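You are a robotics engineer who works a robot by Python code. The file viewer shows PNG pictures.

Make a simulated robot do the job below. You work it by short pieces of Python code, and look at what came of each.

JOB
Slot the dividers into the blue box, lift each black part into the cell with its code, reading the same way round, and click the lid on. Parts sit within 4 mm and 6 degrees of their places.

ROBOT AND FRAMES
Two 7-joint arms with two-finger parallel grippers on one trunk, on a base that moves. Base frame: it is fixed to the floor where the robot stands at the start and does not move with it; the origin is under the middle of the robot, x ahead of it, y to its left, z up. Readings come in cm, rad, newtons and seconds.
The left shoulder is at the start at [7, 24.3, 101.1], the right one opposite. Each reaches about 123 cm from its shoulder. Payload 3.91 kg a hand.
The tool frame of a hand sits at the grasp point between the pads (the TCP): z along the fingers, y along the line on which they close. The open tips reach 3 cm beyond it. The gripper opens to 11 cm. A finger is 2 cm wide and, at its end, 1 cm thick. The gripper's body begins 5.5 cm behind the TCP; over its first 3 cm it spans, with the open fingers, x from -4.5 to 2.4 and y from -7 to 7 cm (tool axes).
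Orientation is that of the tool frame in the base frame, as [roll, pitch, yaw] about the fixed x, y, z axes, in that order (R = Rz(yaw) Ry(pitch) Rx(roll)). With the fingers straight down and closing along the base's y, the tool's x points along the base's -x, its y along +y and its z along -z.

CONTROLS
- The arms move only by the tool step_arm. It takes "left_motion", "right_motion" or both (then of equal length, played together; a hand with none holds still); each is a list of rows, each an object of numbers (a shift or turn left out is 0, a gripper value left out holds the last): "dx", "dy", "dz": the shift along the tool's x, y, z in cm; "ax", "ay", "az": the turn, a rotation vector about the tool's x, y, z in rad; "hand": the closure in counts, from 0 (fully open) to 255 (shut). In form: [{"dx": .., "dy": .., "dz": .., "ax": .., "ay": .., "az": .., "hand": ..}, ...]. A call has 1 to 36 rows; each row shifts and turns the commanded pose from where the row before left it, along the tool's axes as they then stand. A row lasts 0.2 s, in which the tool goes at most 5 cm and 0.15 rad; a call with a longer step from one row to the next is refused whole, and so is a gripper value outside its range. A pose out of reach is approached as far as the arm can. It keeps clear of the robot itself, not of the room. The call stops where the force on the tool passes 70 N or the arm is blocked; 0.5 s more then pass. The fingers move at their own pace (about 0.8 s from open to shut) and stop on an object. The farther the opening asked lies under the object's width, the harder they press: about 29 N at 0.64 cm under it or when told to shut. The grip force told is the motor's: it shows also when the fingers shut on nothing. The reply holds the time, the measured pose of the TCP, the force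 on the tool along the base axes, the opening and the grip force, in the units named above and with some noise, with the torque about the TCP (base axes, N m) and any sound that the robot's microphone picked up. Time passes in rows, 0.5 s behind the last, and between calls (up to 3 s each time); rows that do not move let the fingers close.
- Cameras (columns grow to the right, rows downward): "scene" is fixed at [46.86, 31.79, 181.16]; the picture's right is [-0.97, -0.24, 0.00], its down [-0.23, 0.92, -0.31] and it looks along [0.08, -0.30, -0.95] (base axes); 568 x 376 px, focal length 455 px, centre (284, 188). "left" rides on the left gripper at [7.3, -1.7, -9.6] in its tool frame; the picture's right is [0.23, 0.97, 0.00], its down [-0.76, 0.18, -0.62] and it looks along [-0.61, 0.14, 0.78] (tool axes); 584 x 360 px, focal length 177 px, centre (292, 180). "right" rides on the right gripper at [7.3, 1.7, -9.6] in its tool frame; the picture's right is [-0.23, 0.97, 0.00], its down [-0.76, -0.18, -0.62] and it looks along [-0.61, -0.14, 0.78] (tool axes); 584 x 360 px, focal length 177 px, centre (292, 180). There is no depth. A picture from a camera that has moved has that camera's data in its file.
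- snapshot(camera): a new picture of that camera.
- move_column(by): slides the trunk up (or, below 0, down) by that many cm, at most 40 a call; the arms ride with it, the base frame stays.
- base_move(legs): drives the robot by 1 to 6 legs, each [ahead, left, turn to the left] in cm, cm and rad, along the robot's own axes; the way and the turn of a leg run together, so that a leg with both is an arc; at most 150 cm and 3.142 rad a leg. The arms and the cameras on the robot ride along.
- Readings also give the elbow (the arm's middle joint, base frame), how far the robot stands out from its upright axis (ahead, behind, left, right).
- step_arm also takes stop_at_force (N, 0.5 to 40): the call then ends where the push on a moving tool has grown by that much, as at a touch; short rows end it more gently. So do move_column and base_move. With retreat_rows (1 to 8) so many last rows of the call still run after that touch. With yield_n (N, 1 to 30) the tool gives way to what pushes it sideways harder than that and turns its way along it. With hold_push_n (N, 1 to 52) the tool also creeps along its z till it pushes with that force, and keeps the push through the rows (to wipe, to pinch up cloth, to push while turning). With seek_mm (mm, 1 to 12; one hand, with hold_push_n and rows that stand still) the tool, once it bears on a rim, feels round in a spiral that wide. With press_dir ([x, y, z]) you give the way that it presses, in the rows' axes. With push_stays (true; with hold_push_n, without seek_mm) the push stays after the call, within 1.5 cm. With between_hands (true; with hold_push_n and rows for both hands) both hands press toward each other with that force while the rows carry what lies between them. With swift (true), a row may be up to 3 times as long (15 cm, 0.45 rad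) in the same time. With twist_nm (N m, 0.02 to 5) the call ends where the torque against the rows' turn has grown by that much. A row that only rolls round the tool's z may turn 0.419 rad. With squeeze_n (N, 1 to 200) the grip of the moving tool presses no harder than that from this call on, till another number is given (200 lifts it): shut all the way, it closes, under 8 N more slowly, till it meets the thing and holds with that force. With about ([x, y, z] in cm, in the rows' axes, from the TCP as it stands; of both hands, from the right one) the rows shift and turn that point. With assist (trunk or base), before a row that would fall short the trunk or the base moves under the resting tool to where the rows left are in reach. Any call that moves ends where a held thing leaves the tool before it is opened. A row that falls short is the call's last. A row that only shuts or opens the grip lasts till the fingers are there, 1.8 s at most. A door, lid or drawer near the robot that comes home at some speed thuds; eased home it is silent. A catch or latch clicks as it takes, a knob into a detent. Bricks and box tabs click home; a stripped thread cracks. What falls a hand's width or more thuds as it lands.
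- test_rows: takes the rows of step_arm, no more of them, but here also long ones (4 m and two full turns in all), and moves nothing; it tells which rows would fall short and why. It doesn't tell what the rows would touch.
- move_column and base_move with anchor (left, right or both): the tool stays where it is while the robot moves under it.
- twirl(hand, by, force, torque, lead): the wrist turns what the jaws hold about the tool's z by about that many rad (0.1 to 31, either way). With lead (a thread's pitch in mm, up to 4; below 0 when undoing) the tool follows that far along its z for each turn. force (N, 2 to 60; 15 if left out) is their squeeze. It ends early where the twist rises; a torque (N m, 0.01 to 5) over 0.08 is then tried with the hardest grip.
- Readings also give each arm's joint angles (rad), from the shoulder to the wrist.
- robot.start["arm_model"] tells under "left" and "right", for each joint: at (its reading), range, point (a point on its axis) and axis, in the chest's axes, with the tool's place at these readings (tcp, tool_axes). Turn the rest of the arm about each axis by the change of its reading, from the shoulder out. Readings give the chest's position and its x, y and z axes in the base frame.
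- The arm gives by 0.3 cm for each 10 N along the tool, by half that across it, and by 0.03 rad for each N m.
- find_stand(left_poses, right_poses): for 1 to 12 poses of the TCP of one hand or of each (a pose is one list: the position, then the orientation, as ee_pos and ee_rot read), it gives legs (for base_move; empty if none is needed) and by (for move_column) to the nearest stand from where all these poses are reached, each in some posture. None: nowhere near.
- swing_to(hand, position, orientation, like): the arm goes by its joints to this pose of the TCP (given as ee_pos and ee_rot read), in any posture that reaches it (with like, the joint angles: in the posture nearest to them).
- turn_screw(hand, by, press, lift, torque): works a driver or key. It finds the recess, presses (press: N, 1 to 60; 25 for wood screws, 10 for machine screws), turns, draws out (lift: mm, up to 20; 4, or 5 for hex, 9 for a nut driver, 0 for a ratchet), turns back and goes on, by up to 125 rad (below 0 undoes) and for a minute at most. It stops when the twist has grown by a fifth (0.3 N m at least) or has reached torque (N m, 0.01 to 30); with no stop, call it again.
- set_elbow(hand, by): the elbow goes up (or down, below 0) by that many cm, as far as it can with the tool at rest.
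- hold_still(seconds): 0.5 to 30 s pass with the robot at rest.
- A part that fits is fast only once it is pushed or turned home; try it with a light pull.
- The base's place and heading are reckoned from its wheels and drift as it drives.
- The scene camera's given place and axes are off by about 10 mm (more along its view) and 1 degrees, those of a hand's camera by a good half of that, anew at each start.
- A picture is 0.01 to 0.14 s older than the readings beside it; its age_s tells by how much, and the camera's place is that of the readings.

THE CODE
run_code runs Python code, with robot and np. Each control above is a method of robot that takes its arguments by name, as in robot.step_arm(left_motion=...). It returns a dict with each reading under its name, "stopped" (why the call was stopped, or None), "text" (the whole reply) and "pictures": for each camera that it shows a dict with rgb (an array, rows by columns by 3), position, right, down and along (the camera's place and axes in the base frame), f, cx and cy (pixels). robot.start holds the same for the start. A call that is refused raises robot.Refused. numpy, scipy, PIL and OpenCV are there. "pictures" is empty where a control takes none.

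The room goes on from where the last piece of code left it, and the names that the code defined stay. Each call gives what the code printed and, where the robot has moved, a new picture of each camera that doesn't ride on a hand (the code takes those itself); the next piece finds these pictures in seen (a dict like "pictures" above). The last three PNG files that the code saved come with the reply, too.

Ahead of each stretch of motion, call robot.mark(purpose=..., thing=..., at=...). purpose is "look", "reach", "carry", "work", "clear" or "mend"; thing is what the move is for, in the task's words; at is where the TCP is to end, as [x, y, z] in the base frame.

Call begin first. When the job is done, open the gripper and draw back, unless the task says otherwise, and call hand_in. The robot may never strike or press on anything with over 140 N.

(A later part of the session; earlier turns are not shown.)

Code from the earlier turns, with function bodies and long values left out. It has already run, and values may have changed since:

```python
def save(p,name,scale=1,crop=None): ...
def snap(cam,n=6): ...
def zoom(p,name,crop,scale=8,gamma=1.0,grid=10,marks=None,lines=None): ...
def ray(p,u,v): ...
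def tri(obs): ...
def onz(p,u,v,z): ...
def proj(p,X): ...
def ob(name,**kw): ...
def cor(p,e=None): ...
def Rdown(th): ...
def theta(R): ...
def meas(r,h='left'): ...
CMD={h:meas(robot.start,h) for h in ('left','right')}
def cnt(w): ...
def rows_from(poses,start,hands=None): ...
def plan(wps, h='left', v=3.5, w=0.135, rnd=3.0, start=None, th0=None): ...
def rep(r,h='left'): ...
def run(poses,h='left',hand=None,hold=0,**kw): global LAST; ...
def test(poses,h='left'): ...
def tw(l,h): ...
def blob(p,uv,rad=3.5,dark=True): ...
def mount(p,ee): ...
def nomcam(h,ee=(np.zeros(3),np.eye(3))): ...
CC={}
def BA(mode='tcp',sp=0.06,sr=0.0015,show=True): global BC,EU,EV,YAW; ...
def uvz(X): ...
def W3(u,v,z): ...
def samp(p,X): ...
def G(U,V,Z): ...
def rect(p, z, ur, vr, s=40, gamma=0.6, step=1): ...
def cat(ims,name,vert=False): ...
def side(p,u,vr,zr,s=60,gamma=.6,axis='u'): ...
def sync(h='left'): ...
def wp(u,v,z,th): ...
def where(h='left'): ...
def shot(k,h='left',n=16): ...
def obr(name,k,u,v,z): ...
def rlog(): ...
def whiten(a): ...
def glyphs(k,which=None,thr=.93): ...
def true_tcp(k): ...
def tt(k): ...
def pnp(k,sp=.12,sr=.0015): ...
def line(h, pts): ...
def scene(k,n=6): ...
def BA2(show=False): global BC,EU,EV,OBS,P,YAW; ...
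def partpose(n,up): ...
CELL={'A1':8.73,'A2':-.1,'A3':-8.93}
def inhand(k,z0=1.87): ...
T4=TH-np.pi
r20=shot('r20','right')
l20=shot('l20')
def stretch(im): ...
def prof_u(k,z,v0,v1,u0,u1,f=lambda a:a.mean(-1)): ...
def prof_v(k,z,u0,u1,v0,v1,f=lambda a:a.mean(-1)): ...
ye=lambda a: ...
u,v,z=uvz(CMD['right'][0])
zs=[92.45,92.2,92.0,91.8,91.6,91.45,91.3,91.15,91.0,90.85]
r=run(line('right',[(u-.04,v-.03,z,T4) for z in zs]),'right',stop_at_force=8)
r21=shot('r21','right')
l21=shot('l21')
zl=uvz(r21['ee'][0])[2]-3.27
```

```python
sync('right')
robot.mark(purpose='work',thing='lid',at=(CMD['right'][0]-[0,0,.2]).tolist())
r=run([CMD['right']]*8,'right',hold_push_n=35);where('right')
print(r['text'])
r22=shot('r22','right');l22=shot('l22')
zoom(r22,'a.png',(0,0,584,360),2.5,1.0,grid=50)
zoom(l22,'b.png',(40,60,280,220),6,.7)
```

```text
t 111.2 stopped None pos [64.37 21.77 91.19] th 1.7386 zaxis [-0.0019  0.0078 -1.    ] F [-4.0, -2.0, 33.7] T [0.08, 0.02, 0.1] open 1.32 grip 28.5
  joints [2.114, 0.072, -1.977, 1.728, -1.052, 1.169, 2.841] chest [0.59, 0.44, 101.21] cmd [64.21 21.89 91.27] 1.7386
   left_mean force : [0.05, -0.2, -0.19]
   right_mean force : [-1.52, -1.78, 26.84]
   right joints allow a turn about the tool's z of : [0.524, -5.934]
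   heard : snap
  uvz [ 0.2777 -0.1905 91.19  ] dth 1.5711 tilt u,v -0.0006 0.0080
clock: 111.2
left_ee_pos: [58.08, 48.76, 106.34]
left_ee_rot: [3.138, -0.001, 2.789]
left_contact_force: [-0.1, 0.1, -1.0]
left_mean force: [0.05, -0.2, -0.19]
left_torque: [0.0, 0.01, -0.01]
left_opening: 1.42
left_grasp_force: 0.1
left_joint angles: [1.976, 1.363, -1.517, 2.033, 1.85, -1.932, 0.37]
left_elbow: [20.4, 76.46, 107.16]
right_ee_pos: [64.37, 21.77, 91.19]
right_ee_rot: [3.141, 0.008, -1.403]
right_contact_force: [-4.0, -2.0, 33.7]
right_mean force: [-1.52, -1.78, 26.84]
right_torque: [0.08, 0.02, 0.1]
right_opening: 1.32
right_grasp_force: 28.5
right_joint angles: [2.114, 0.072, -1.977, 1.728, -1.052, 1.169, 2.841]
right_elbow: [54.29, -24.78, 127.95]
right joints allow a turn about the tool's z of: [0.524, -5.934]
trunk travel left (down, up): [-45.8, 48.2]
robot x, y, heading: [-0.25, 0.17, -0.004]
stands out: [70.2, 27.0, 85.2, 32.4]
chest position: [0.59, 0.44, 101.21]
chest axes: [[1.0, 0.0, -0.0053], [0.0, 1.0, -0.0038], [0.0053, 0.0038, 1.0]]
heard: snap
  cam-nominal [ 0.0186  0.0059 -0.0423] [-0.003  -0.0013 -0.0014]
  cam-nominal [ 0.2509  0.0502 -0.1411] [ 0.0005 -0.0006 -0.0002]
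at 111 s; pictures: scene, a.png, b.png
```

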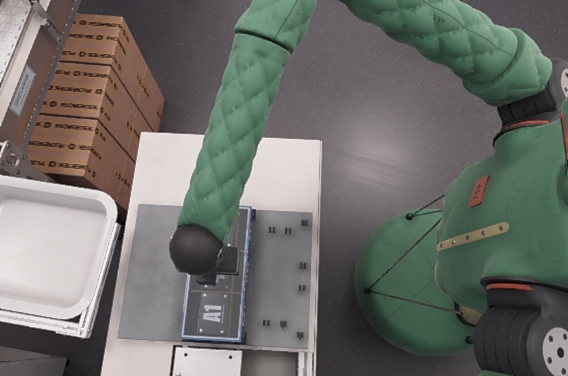

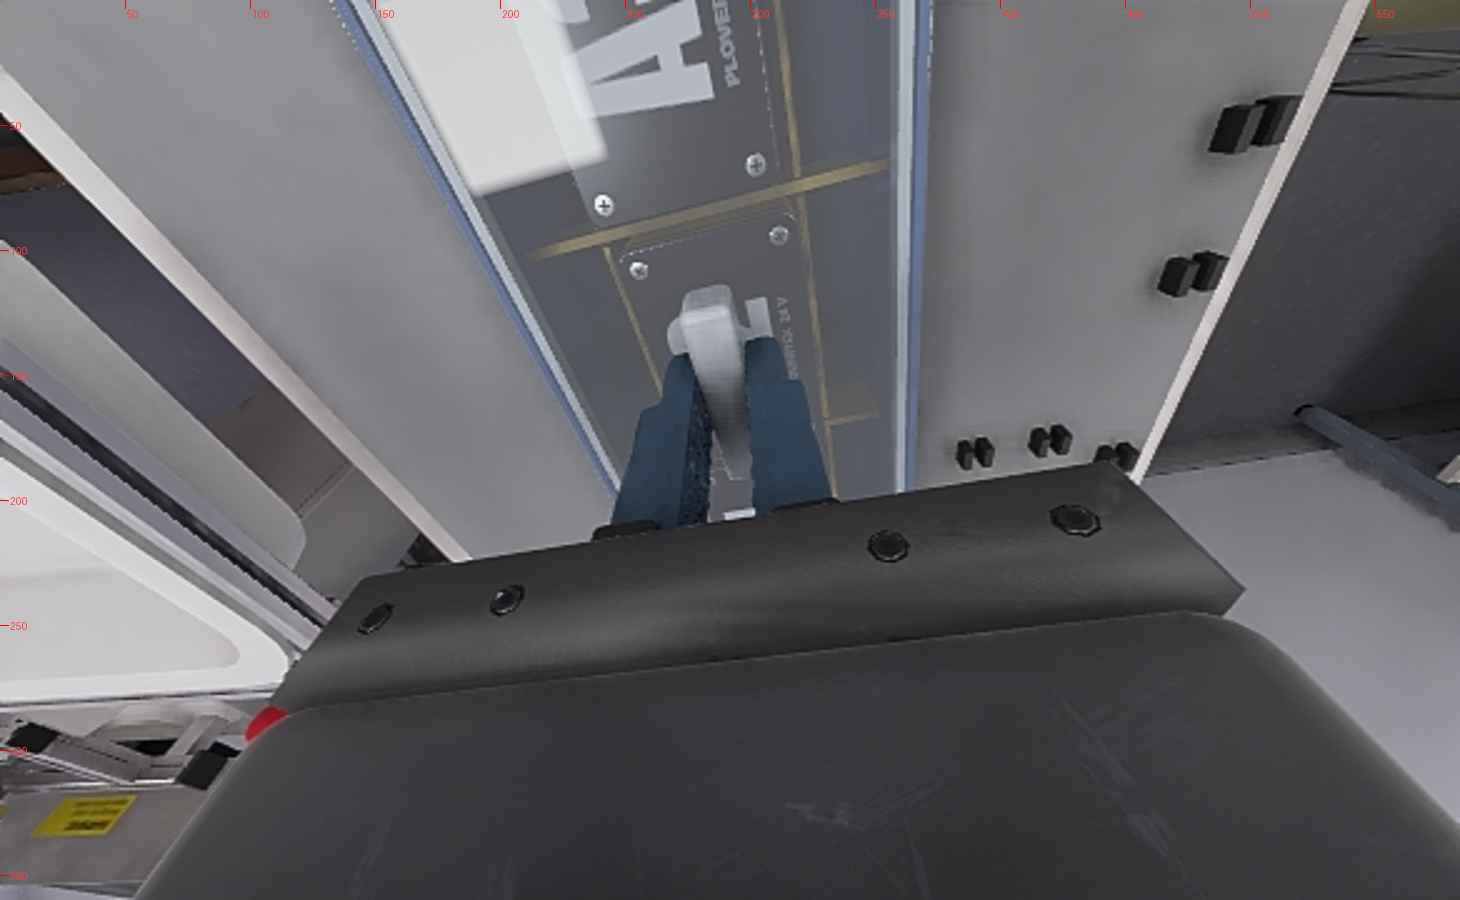

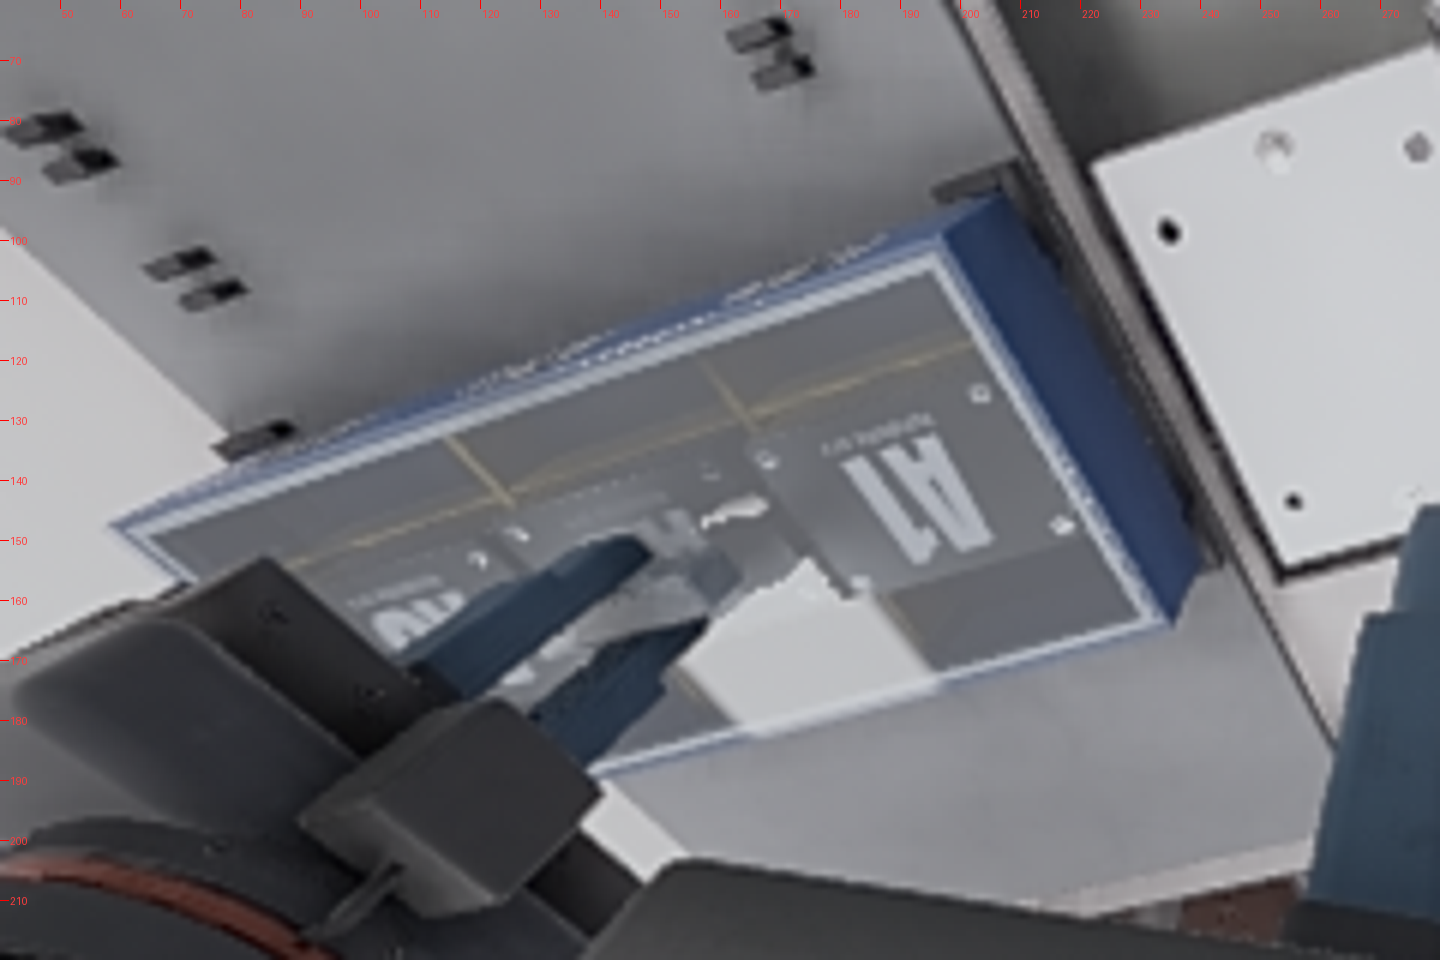

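```python
r=robot.hold_still(seconds=0.5);LAST=r;rep(r,'right');where('right')
fz=r['right_mean force'][2];sync('right');p,R=CMD['right']
up=max(fz,0)*.03+.45;print(up)
robot.mark(purpose='work',thing='lid',at=(p+[0,0,.3]).tolist())
r=run([(p+[0,0,up*f],R) for f in (.3,.6,.85,1)],'right',hold=3);where('right')
r23=shot('r23','right');l23=shot('l23')
for q in (r21,r22,r23): print([np.round(blob(q,uv,5,False),2) for uv in [(241.6,82),(302.4,65.6),(255.6,108),(311.6,94)]])
zoom(r23,'a.png',(0,0,584,360),2.5,1.0,grid=50)
zoom(l23,'b.png',(40,60,280,220),6,.7)
```

```text
t 111.8 stopped None pos [64.38 21.78 91.19] th 1.7386 zaxis [-0.0019  0.0078 -1.    ] F [-3.3, -3.9, 34.4] T [-0.14, 0.12, -0.03] open 1.32 grip 28.9
  joints [2.114, 0.072, -1.977, 1.728, -1.052, 1.169, 2.841] chest [0.6, 0.44, 101.21] cmd [64.21 21.89 91.27] 1.7386
   left_mean force : [0.03, 0.03, -0.42]
   right_mean force : [-3.02, -2.75, 34.0]
  uvz [ 0.2892 -0.1823 91.19  ] dth 1.5711 tilt u,v -0.0006 0.0080
1.47
t 113.2 stopped None pos [64.33 21.74 91.19] th 1.7386 zaxis [-0.0019  0.0078 -1.    ] F [1.0, -1.0, -1.6] T [-0.11, 0.18, 0.05] open 1.32 grip 29.0
  joints [2.119, 0.075, -1.976, 1.737, -1.052, 1.168, 2.845] chest [0.86, 0.7, 101.24] cmd [64.38 21.78 92.66] 1.7386
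   left_mean force : [0.03, -0.15, 0.33]
   right_mean force : [1.21, 1.65, -1.79]
   right joints allow a turn about the tool's z of : [0.524, -5.934]
  uvz [ 0.2333 -0.2134 91.19  ] dth 1.5711 tilt u,v -0.0006 0.0080
  cam-nominal [ 0.0286  0.0059 -0.0323] [-0.0032 -0.0003 -0.0005]
  cam-nominal [ 0.2509  0.0602 -0.1411] [ 0.0005 -0.0006 -0.0002]
[array([242.18,  81.54]), array([301.96,  65.31]), array([255.54, 107.  ]), array([311.78,  93.2 ])]
[array([241.16,  81.49]), array([301.55,  65.16]), array([255.02, 107.04]), array([311.08,  92.79])]
[array([241.13,  81.48]), array([301.63,  65.2 ]), array([254.86, 107.04]), array([311.03,  93.06])]
at 113 s; pictures: scene, a.png, b.png
```

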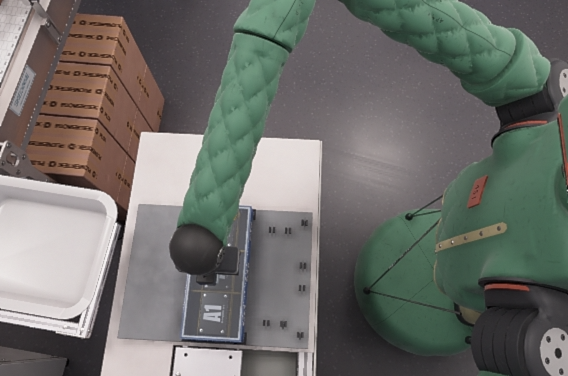

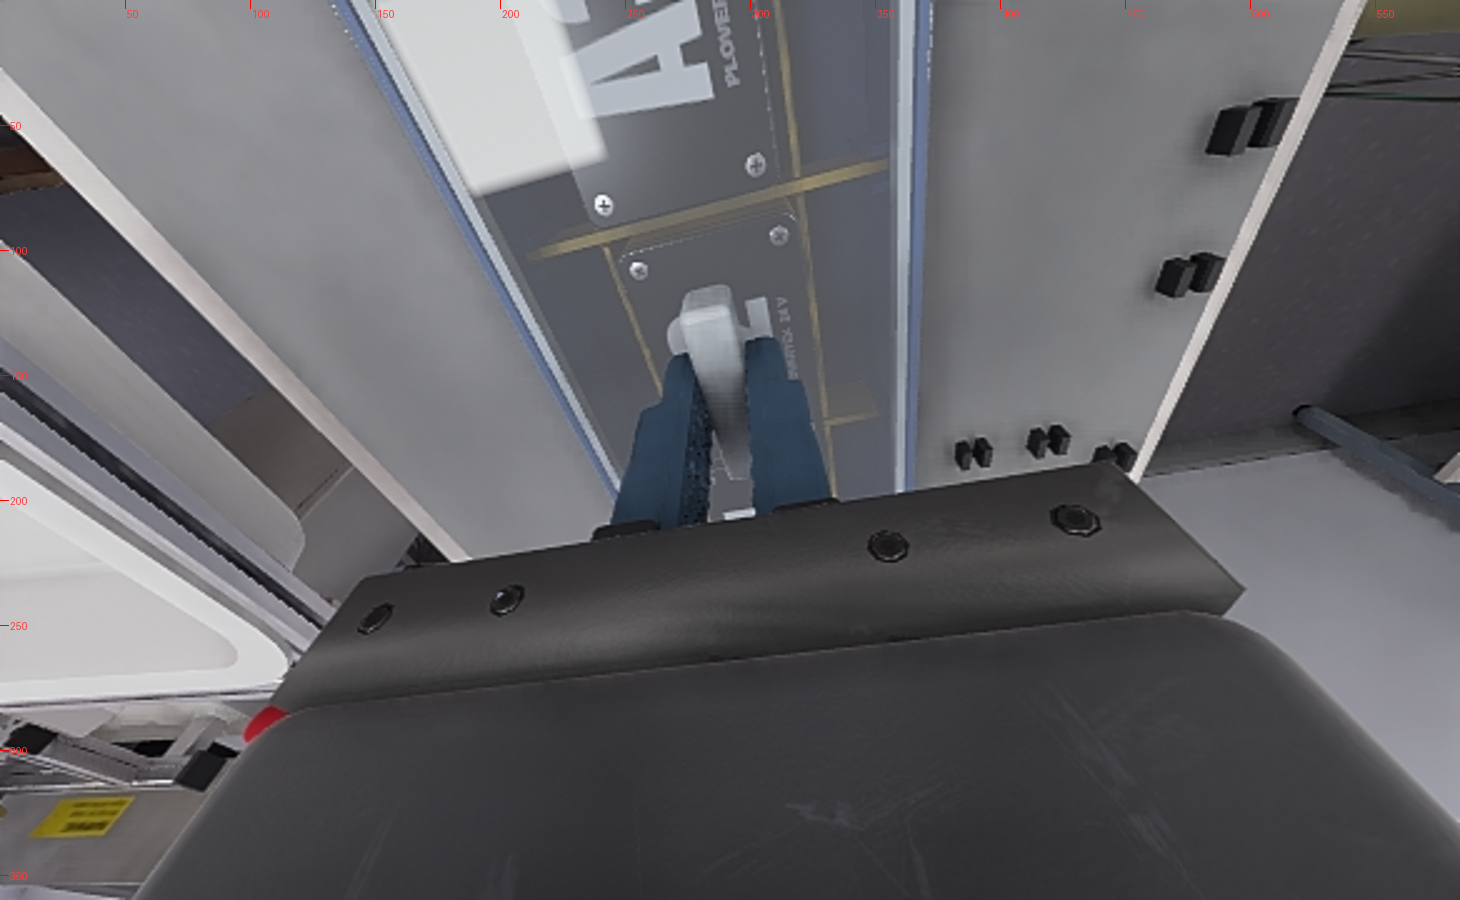

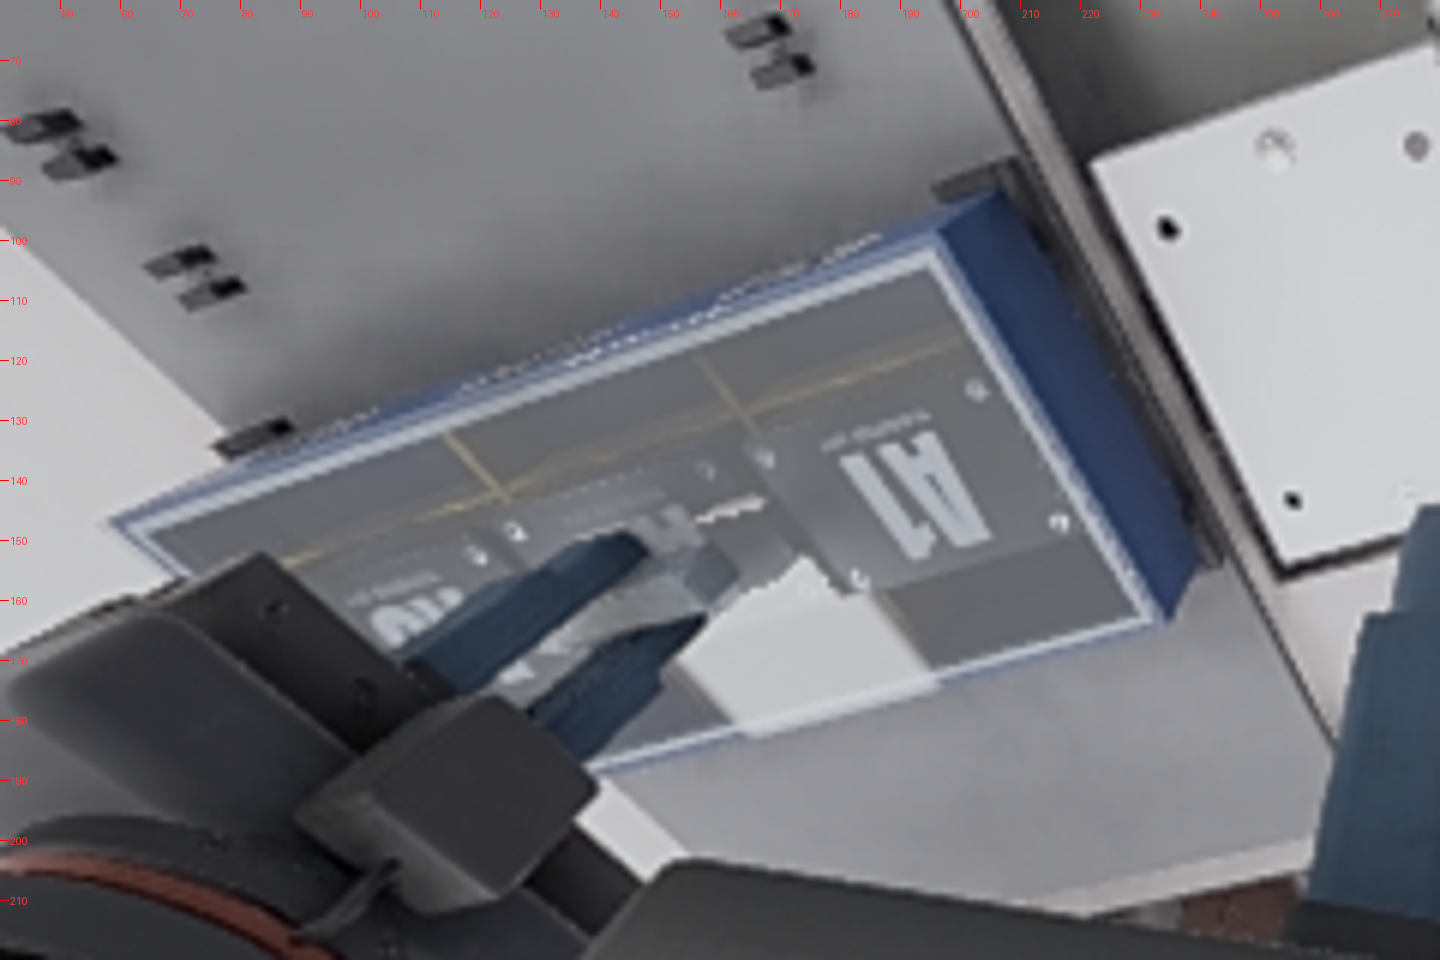

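```python
sync('right');p,R=CMD['right']
r=run([(p+[0,0,.33*f],R) for f in (.5,1)],'right',hold=3);where('right')
r24=shot('r24','right');l24=shot('l24')
for q in (r22,r23,r24): print([np.round(blob(q,uv,5,False),2) for uv in [(241.6,82),(302.4,65.6),(255.6,108),(311.6,94)]])
zoom(r24,'a.png',(0,0,584,360),2.5,1.0,grid=50)
zoom(l24,'b.png',(40,60,280,220),6,.7)
```

```text
t 114.3 stopped None pos [64.16 21.66 91.3 ] th 1.7386 zaxis [-0.0026  0.0056 -1.    ] F [-0.5, -0.5, -8.0] T [-0.01, 0.0, 0.01] open 1.32 grip 29.0
  joints [2.121, 0.075, -1.974, 1.735, -1.049, 1.171, 2.845] chest [0.88, 0.69, 101.24] cmd [64.33 21.74 91.52] 1.7386
   left_mean force : [-0.24, -0.04, -0.19]
   right_mean force : [-0.24, -0.09, -6.37]
   right joints allow a turn about the tool's z of : [0.524, -5.934]
  uvz [ 0.0523 -0.2639 91.3   ] dth 1.5711 tilt u,v -0.0016 0.0060
  cam-nominal [0.2123 0.0755 0.1013] [-0.0012  0.0009 -0.0002]
  cam-nominal [ 0.2509  0.0602 -0.1411] [ 0.0005 -0.0003 -0.0002]
[array([241.16,  81.49]), array([301.55,  65.16]), array([255.02, 107.04]), array([311.08,  92.79])]
[array([241.13,  81.48]), array([301.63,  65.2 ]), array([254.86, 107.04]), array([311.03,  93.06])]
[array([241.17,  81.51]), array([301.51,  65.12]), array([254.92, 107.04]), array([310.94,  92.93])]
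at 114 s; pictures: scene, a.png, b.png
```

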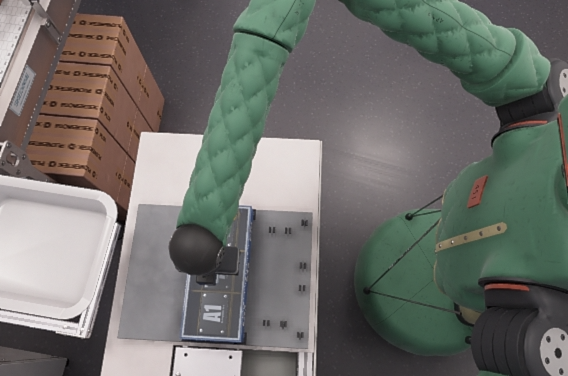

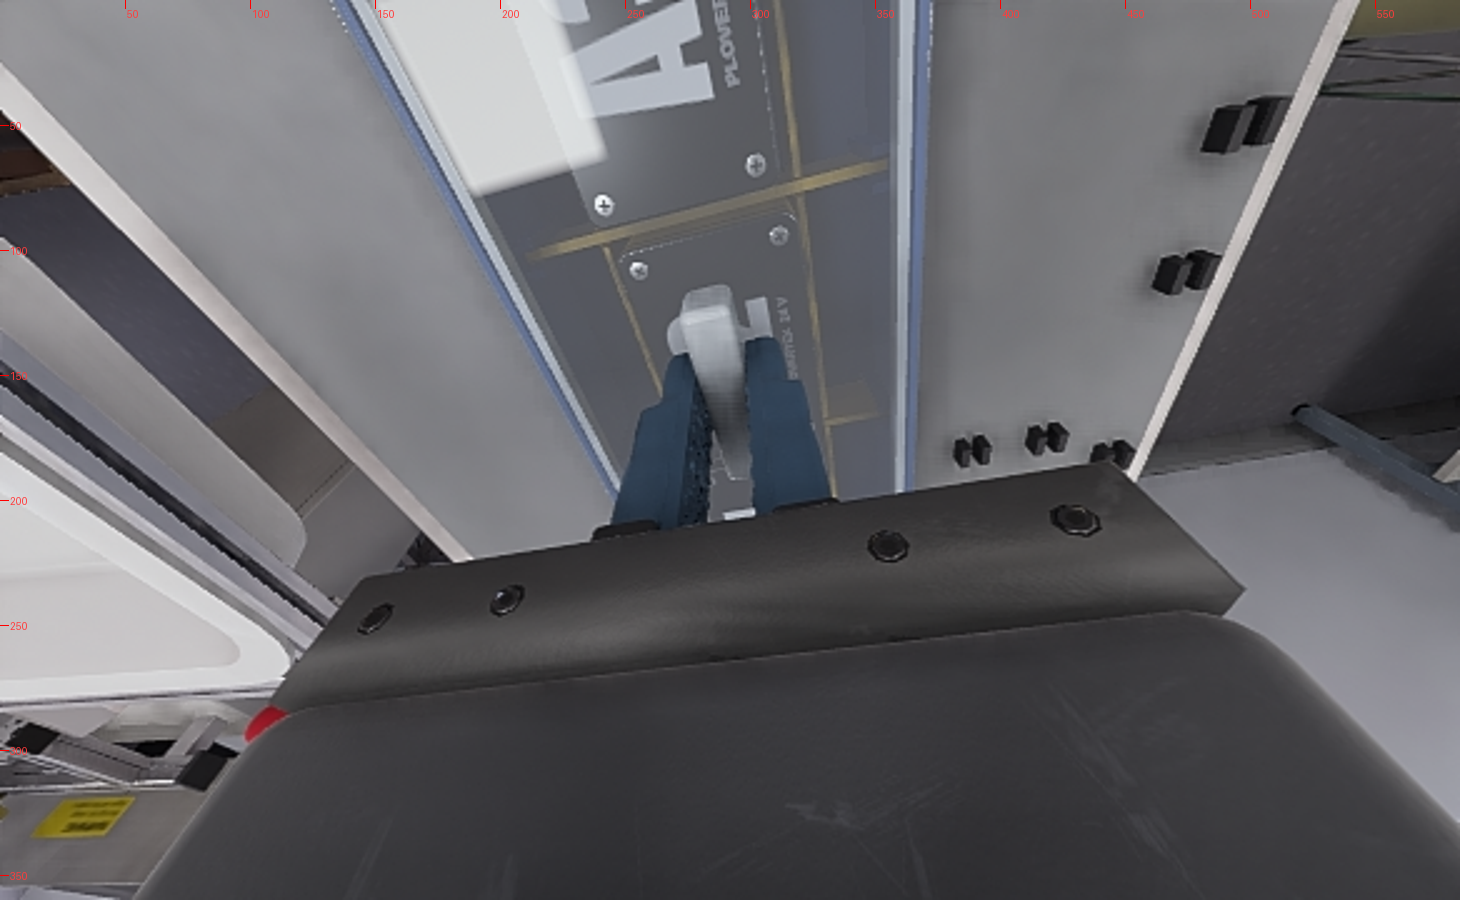

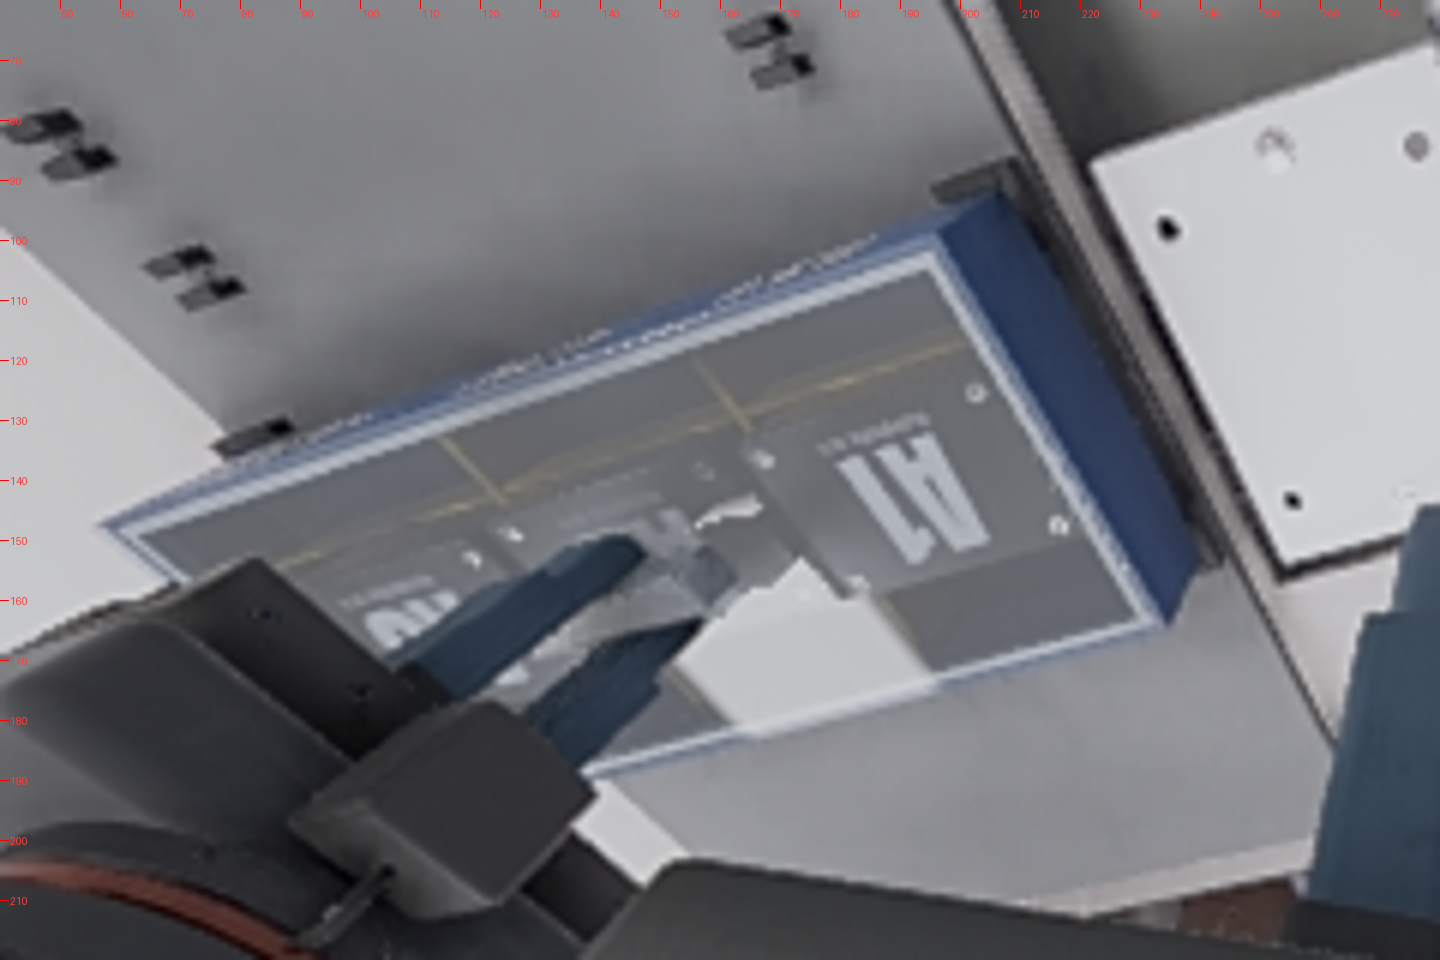

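```python
p,R=CMD['right']
r=run([(p-[0,0,.42*f],R) for f in (.5,1)],'right',hold=2);where('right')
sync('right');u,v,z=uvz(CMD['right'][0])
robot.mark(purpose='clear',thing='lid',at=[64,-2,106])
r=run([CMD['right']],'right',hand=cnt(5))
r=run(plan([wp(u,v,98,T4),(64,-2,106,T4+.3)],'right',v=3.3,rnd=3),'right',hand=0,hold=1)
s=scene('s25');r25=shot('r25','right');l25=shot('l25')
cat([rect(CC['s25'],87.5,(-8,8),(-16,16),45,.8),rect(CC['r25'],87.5,(-8,8),(-16,16),45,.9)],'c.png',True)
zoom(r25,'a.png',(150,60,450,240),5,.9,grid=50)
zoom(l25,'b.png',(40,60,280,220),6,.7)
for n,v0 in CELL.items():
    Q=np.array([uvz(onz(CC['s25'],*blob(s,tuple(proj(CC['s25'],W3(.12+a*2.135,v0+b*3.48,87.2))),2.2,False),87.2)) for a in (1,-1) for b in (1,-1)])
    print(n,Q.mean(0),'yaw',-((Q[0]+Q[2]-Q[1]-Q[3])[0])/13.92)
print('lid',[prof_u('s25',87.92,*vv,-6.2,-4.7) for vv in [(9,12),(-12,-9)]],[prof_u('s25',87.92,*vv,5,6.4) for vv in [(9,12),(-12,-9)]],prof_v('s25',87.92,-4.5,4.5,12.7,14.1))
```

```text
t 115.2 stopped None pos [64.27 21.75 91.1 ] th 1.7386 zaxis [-0.0026  0.0056 -1.    ] F [-0.9, 1.1, -0.8] T [0.05, -0.11, 0.04] open 1.32 grip 29.0
  joints [2.117, 0.073, -1.977, 1.733, -1.051, 1.169, 2.845] chest [0.82, 0.66, 101.25] cmd [64.33 21.74 91.1 ] 1.7386
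   left_mean force : [0.45, 0.06, 0.02]
   right_mean force : [-1.17, -2.16, -1.22]
   right joints allow a turn about the tool's z of : [0.524, -5.934]
  uvz [ 0.1758 -0.1935 91.1   ] dth 1.5711 tilt u,v -0.0016 0.0060
t 116.0 stopped None pos [64.06 21.82 91.15] th 1.7366 zaxis [-0.0026  0.0057 -1.    ] F [-1.6, 1.7, 3.6] T [-0.02, -0.03, -0.02] open 4.99 grip 0.1
  joints [2.117, 0.073, -1.977, 1.733, -1.052, 1.169, 2.847] chest [0.75, 0.51, 101.12] cmd [64.27 21.75 91.1 ] 1.7386
   left_mean force : [-0.04, -0.14, -0.02]
   right_mean force : [-1.94, -0.79, 2.4]
   right joints allow a turn about the tool's z of : [0.524, -5.934]
t 118.9 stopped None pos [ 63.87  -1.96 106.03] th 2.0416 zaxis [ 0.0019 -0.0024 -1.    ] F [-0.7, 0.6, 0.0] T [0.07, 0.01, 0.02] open 11.01 grip 0.1
  joints [2.258, 0.536, -1.902, 1.946, -1.018, 1.417, 2.37] chest [0.83, 0.43, 101.08] cmd [ 64.  -2. 106.] 2.0383
   right joints allow a turn about the tool's z of : [1.047, -5.585]
  cam-nominal [ 0.2519  0.0138 -0.2608] [-0.0001 -0.0001 -0.0025]
  cam-nominal [ 0.3709  0.0802 -0.0211] [0.0012 0.001  0.0001]
A1 [ 0.1534  8.6507 87.2   ] yaw -0.0016308571542829346
A2 [-0.0176 -0.1586 87.2   ] yaw -0.0006970653354749115
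A3 [ 0.2902 -8.9376 87.2   ] yaw -0.006558134870359304
lid [-5.483, -5.539] [5.713, 5.677] 13.406
at 119 s; pictures: scene, c.png, a.png, b.png
```

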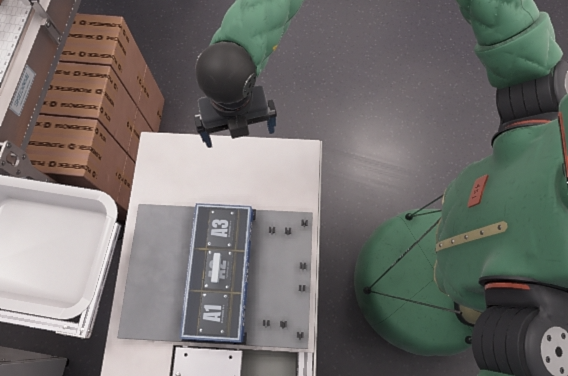

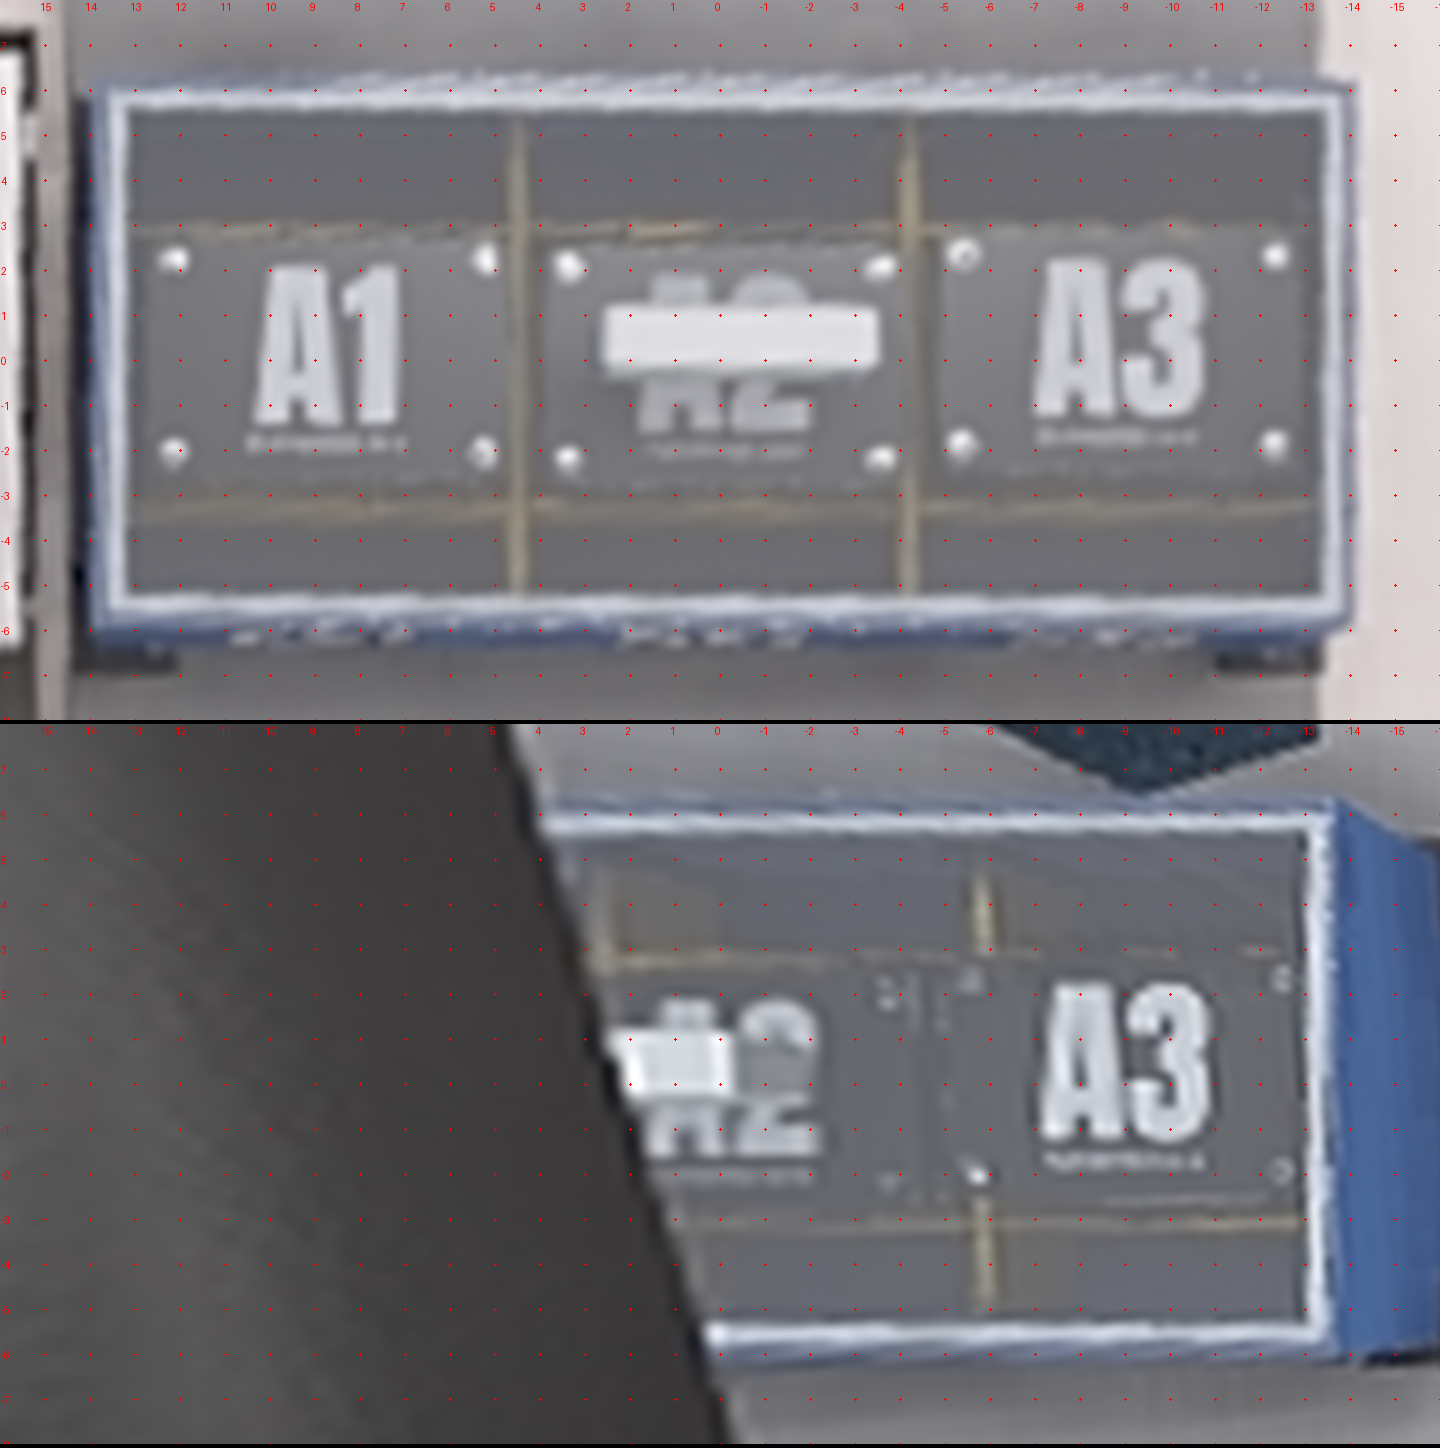

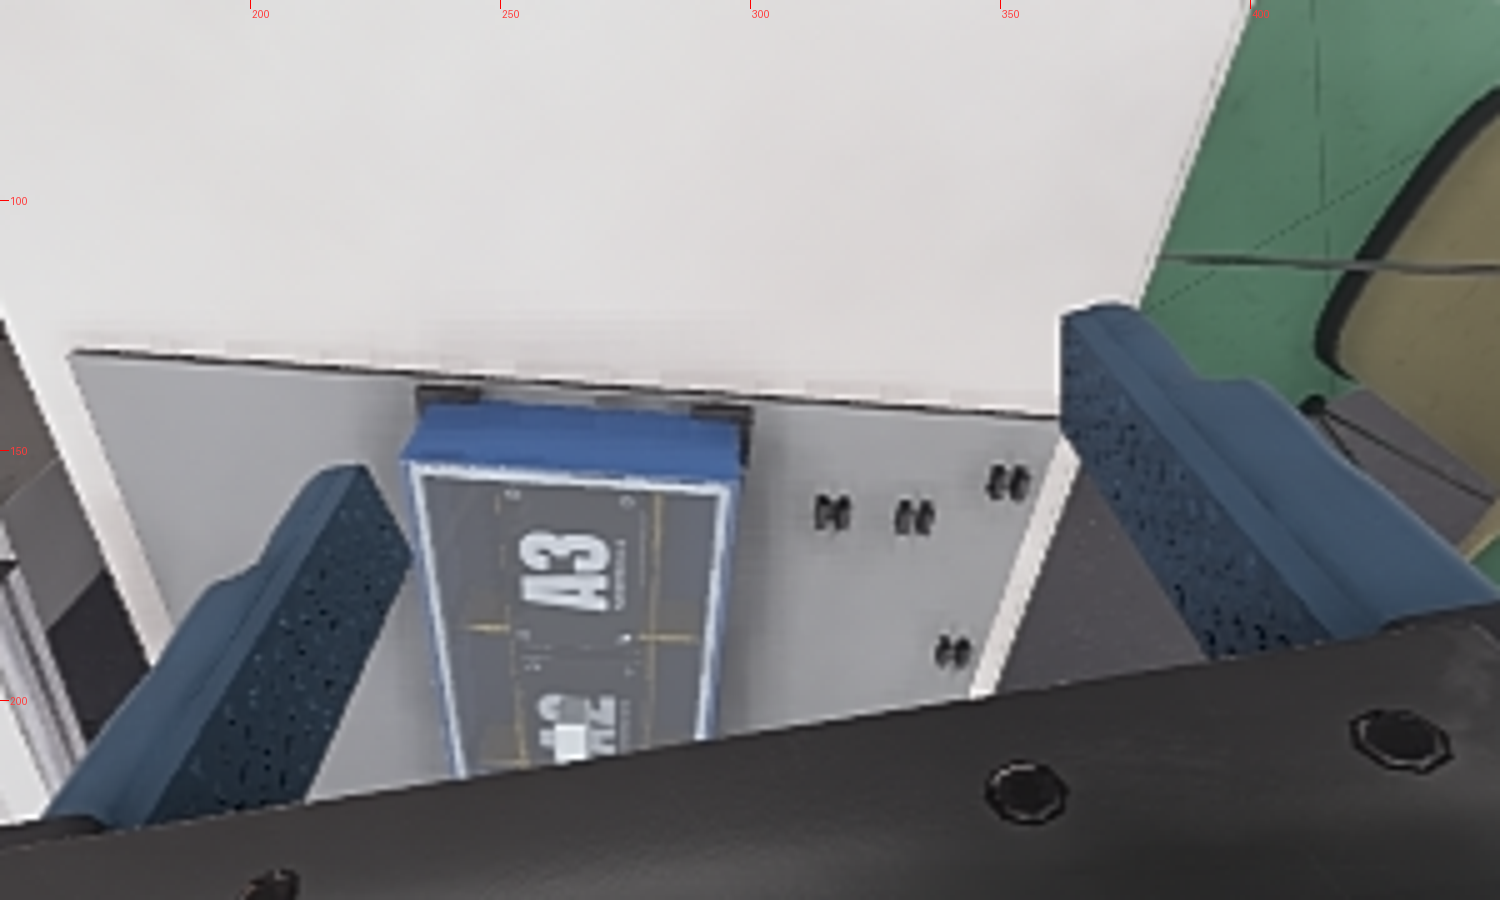

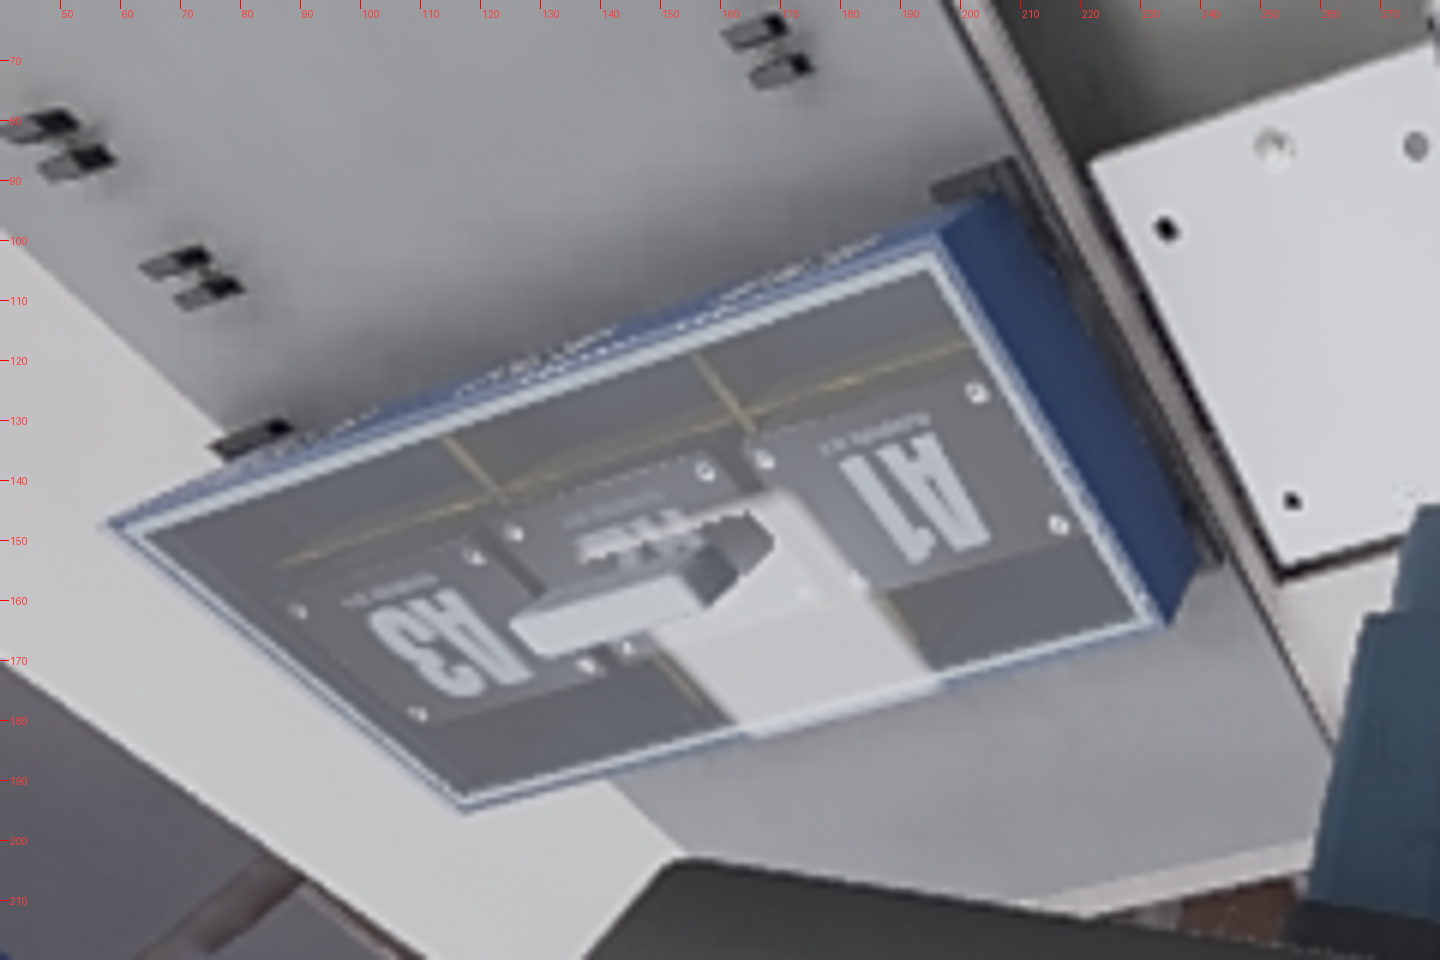

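Request:
hand_in()

```text
Handed in.
```

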